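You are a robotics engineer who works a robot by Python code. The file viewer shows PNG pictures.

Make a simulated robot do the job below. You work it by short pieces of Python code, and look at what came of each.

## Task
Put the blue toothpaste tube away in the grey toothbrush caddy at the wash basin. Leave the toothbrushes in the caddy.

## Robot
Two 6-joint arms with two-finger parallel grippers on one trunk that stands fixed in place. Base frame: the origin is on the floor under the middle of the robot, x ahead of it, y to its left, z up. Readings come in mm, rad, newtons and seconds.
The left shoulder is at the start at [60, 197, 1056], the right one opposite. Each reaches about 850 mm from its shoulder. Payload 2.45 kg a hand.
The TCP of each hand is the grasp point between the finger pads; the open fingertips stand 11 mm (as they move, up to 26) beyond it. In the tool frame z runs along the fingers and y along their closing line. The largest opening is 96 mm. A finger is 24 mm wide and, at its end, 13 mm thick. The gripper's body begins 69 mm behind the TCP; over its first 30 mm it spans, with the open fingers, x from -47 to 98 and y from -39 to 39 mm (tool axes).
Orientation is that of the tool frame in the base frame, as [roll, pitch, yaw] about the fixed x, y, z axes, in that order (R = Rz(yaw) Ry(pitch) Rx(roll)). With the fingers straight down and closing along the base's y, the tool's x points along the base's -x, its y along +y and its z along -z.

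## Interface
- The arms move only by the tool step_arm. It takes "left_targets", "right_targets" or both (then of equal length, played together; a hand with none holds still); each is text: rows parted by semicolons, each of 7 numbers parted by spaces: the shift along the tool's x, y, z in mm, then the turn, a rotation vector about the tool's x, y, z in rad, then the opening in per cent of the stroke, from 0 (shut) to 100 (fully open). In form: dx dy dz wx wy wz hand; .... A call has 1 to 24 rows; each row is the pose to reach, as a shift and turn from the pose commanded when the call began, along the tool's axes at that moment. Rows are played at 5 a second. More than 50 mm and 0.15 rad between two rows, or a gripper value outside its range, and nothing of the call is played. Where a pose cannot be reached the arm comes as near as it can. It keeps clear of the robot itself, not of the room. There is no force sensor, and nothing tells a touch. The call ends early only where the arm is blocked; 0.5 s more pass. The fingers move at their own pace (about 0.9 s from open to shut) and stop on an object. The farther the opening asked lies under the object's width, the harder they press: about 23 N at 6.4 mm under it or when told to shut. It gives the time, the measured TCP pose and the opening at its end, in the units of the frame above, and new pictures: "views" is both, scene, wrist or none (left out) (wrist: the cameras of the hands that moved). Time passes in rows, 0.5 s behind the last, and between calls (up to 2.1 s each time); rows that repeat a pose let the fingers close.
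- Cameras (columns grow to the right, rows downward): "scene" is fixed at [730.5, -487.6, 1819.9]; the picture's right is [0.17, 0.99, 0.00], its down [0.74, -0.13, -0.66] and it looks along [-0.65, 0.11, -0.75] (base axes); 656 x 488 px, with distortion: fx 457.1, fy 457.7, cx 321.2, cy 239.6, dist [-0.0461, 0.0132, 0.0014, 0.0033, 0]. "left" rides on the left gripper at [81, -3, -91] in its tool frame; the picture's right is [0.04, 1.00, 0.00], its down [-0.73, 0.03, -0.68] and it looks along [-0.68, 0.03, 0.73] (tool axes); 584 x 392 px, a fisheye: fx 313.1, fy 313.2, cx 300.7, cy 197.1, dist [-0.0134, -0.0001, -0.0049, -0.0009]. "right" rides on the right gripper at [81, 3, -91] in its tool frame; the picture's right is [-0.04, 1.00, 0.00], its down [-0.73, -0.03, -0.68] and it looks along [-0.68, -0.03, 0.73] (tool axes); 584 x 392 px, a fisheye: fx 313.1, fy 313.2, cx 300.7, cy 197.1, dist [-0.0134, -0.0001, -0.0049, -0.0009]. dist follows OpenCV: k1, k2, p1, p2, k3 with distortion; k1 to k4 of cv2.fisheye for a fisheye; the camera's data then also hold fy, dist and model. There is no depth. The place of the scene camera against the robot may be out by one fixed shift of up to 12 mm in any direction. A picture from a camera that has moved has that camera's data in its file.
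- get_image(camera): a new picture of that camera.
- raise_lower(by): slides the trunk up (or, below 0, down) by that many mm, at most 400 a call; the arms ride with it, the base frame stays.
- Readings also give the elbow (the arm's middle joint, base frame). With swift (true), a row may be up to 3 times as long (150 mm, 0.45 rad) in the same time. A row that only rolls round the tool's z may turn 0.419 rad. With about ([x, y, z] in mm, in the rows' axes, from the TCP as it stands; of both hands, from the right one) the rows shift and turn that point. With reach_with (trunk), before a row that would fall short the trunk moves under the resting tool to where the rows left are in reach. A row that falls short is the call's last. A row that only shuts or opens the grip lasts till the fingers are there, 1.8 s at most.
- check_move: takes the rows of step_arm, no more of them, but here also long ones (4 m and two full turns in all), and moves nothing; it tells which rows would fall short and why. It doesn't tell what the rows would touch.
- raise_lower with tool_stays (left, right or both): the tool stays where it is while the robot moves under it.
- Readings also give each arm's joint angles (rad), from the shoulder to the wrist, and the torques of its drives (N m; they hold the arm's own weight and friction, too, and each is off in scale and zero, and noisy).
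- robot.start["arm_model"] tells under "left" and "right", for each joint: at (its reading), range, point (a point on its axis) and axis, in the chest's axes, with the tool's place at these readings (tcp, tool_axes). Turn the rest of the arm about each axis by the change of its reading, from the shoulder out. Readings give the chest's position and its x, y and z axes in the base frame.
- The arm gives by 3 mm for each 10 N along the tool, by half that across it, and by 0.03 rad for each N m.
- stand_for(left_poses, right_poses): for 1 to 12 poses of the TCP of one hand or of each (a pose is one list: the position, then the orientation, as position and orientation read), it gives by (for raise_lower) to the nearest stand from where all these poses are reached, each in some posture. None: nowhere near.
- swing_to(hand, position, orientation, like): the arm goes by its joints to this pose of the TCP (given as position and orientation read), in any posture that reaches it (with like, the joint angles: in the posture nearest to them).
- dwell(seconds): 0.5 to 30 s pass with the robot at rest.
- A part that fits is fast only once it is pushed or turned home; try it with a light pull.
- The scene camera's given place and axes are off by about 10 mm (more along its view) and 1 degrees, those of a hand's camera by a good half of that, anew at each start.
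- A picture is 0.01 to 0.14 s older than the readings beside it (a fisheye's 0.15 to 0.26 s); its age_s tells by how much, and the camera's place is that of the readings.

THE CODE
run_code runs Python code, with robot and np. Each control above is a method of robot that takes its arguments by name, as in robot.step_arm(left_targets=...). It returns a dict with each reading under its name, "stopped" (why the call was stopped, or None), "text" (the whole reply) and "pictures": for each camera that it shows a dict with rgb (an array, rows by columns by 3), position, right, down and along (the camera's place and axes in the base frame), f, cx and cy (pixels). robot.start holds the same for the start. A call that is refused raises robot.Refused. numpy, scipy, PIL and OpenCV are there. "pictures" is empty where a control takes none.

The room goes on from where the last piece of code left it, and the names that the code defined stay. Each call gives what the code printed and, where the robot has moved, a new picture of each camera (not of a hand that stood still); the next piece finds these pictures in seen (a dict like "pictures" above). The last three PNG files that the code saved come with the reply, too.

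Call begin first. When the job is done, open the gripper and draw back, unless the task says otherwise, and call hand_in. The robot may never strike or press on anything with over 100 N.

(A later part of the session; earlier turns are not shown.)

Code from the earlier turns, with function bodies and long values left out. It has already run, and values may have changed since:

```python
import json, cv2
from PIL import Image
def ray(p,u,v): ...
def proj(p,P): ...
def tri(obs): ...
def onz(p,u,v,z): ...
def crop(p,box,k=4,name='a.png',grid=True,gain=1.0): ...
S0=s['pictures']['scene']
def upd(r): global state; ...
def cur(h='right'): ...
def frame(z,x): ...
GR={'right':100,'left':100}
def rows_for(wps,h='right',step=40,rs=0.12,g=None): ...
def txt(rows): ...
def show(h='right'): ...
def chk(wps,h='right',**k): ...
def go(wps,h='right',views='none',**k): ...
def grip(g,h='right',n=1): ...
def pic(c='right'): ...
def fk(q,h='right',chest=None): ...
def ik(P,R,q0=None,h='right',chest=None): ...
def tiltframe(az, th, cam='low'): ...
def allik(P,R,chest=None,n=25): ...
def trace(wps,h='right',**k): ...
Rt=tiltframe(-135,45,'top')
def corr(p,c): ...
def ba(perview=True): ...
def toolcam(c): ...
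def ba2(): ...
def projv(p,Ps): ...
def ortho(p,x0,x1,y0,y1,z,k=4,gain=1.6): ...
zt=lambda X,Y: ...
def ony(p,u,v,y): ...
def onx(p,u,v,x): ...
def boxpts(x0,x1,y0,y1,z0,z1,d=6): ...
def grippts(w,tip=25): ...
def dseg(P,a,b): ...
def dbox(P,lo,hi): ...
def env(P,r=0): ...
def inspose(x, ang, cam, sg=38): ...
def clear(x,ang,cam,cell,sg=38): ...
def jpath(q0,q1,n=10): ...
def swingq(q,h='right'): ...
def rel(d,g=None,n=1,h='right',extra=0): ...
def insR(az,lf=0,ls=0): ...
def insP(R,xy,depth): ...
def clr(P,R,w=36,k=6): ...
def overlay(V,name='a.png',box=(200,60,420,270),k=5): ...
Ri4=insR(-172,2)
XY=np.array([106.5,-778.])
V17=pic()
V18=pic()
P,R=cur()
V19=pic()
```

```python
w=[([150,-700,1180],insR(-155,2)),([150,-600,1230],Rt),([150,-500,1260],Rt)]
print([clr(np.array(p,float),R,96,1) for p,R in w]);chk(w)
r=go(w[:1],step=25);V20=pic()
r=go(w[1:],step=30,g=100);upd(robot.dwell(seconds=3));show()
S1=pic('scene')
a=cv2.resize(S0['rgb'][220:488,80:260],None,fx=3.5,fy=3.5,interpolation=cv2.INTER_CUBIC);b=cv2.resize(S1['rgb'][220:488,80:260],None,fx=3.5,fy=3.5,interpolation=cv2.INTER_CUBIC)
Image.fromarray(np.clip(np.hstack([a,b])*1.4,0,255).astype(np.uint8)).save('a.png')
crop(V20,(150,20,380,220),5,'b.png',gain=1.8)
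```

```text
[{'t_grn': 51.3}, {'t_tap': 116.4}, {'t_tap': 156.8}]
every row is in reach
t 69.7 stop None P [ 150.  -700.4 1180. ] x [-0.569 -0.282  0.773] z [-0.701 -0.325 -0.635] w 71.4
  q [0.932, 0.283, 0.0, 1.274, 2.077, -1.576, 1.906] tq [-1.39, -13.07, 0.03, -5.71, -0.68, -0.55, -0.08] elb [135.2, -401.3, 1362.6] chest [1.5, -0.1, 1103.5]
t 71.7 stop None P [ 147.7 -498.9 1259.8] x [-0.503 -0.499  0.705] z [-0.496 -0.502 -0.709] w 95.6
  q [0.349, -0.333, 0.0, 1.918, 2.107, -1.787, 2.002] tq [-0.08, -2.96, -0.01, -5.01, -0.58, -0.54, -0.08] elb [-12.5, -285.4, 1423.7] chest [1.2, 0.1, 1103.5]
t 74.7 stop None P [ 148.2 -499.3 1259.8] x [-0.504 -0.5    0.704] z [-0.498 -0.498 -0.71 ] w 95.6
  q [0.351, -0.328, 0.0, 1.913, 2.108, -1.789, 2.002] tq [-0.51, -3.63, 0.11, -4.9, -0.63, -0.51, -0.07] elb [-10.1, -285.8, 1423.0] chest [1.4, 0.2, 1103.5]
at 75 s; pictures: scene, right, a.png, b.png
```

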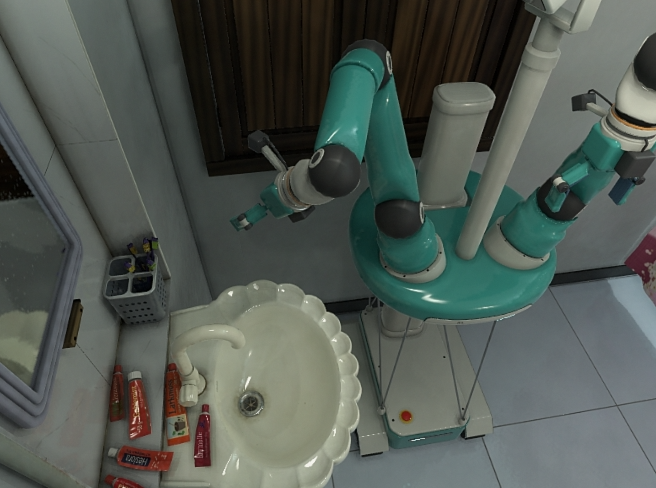

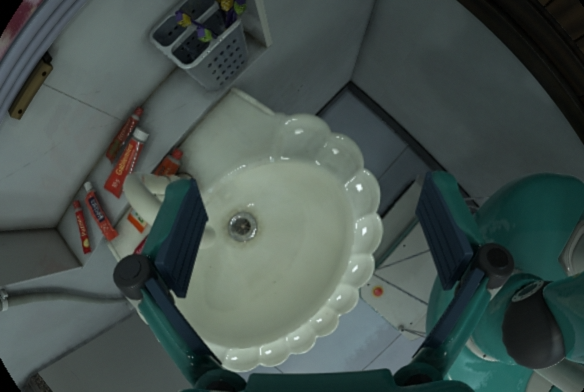

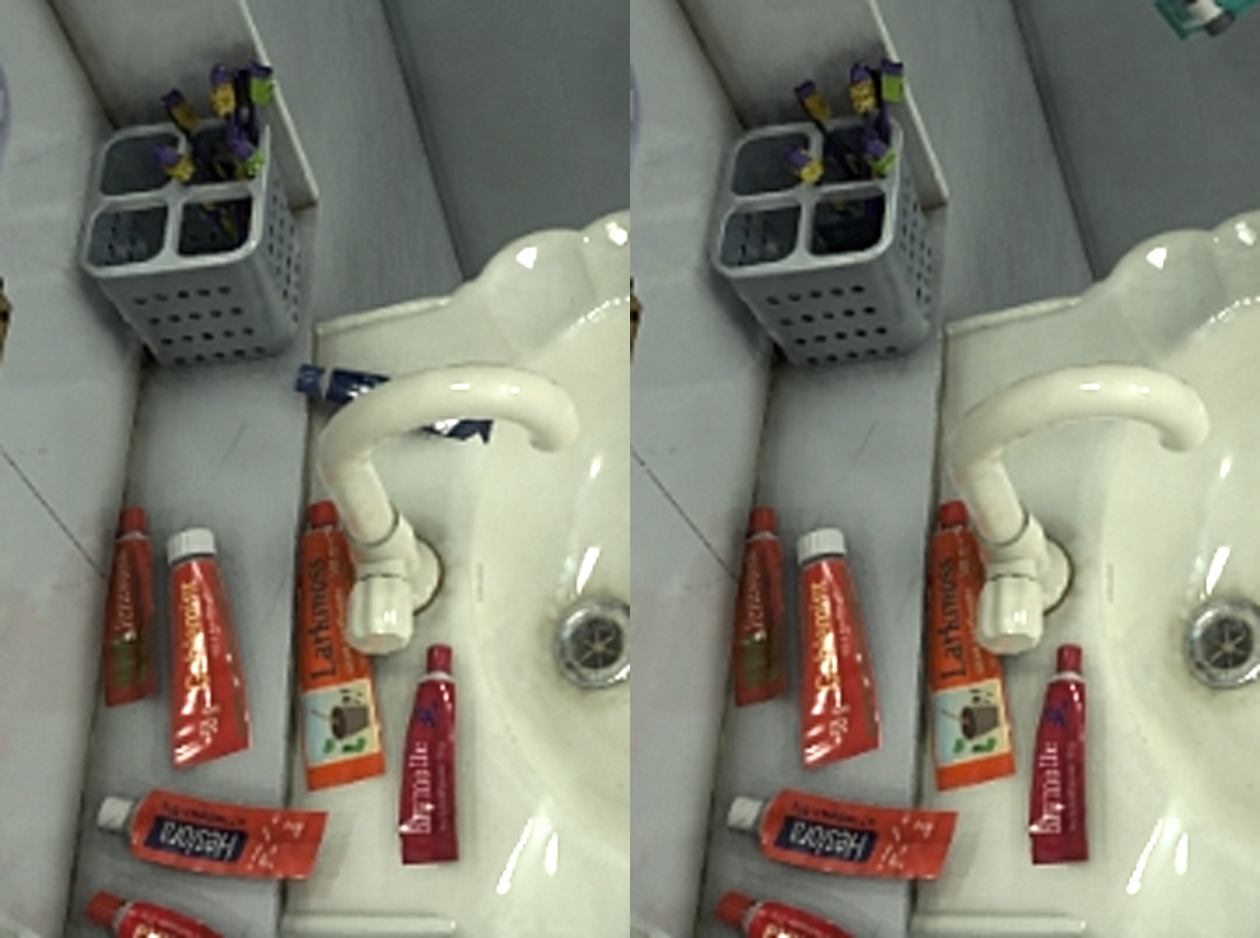

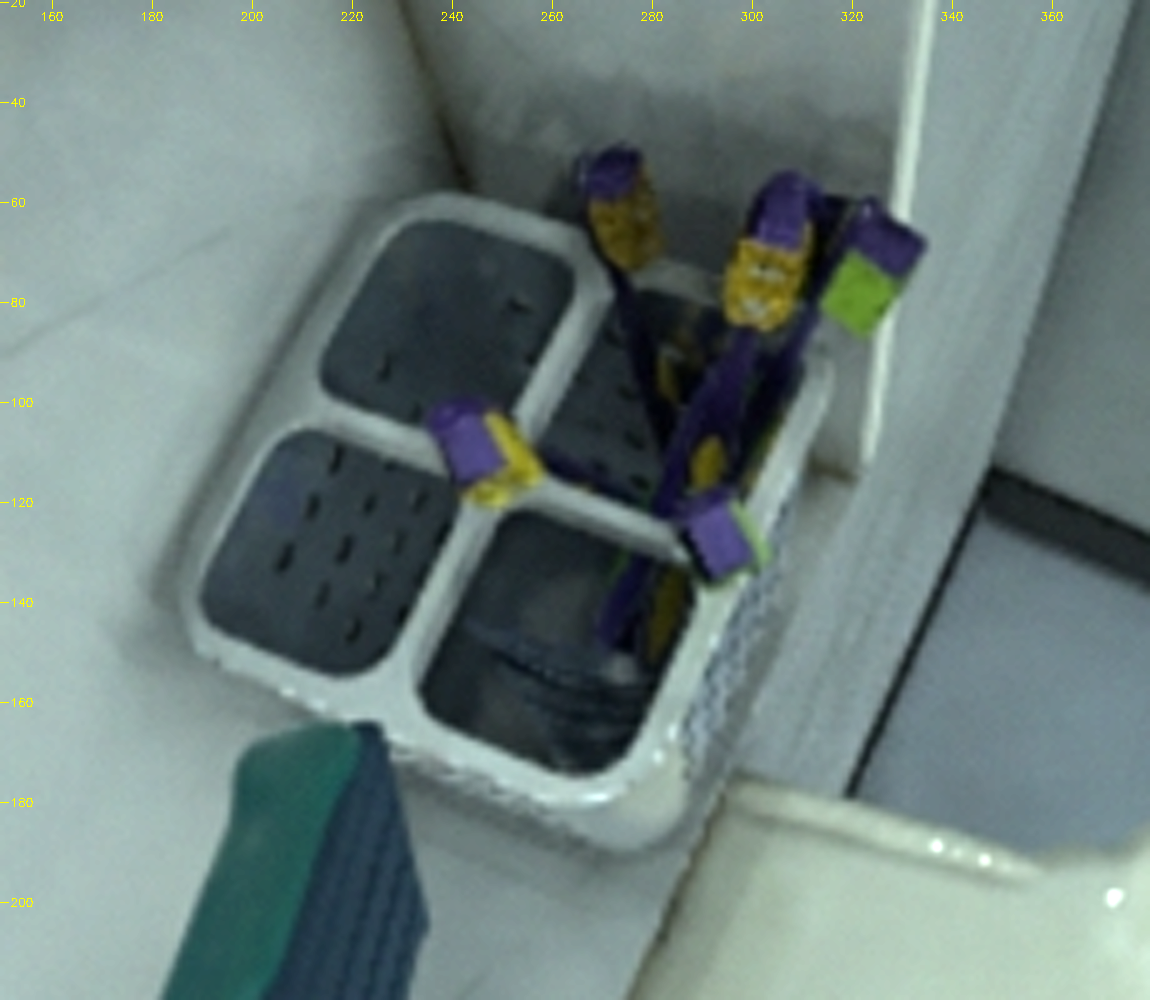

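Request:
hand_in()

```text
Handed in.
```

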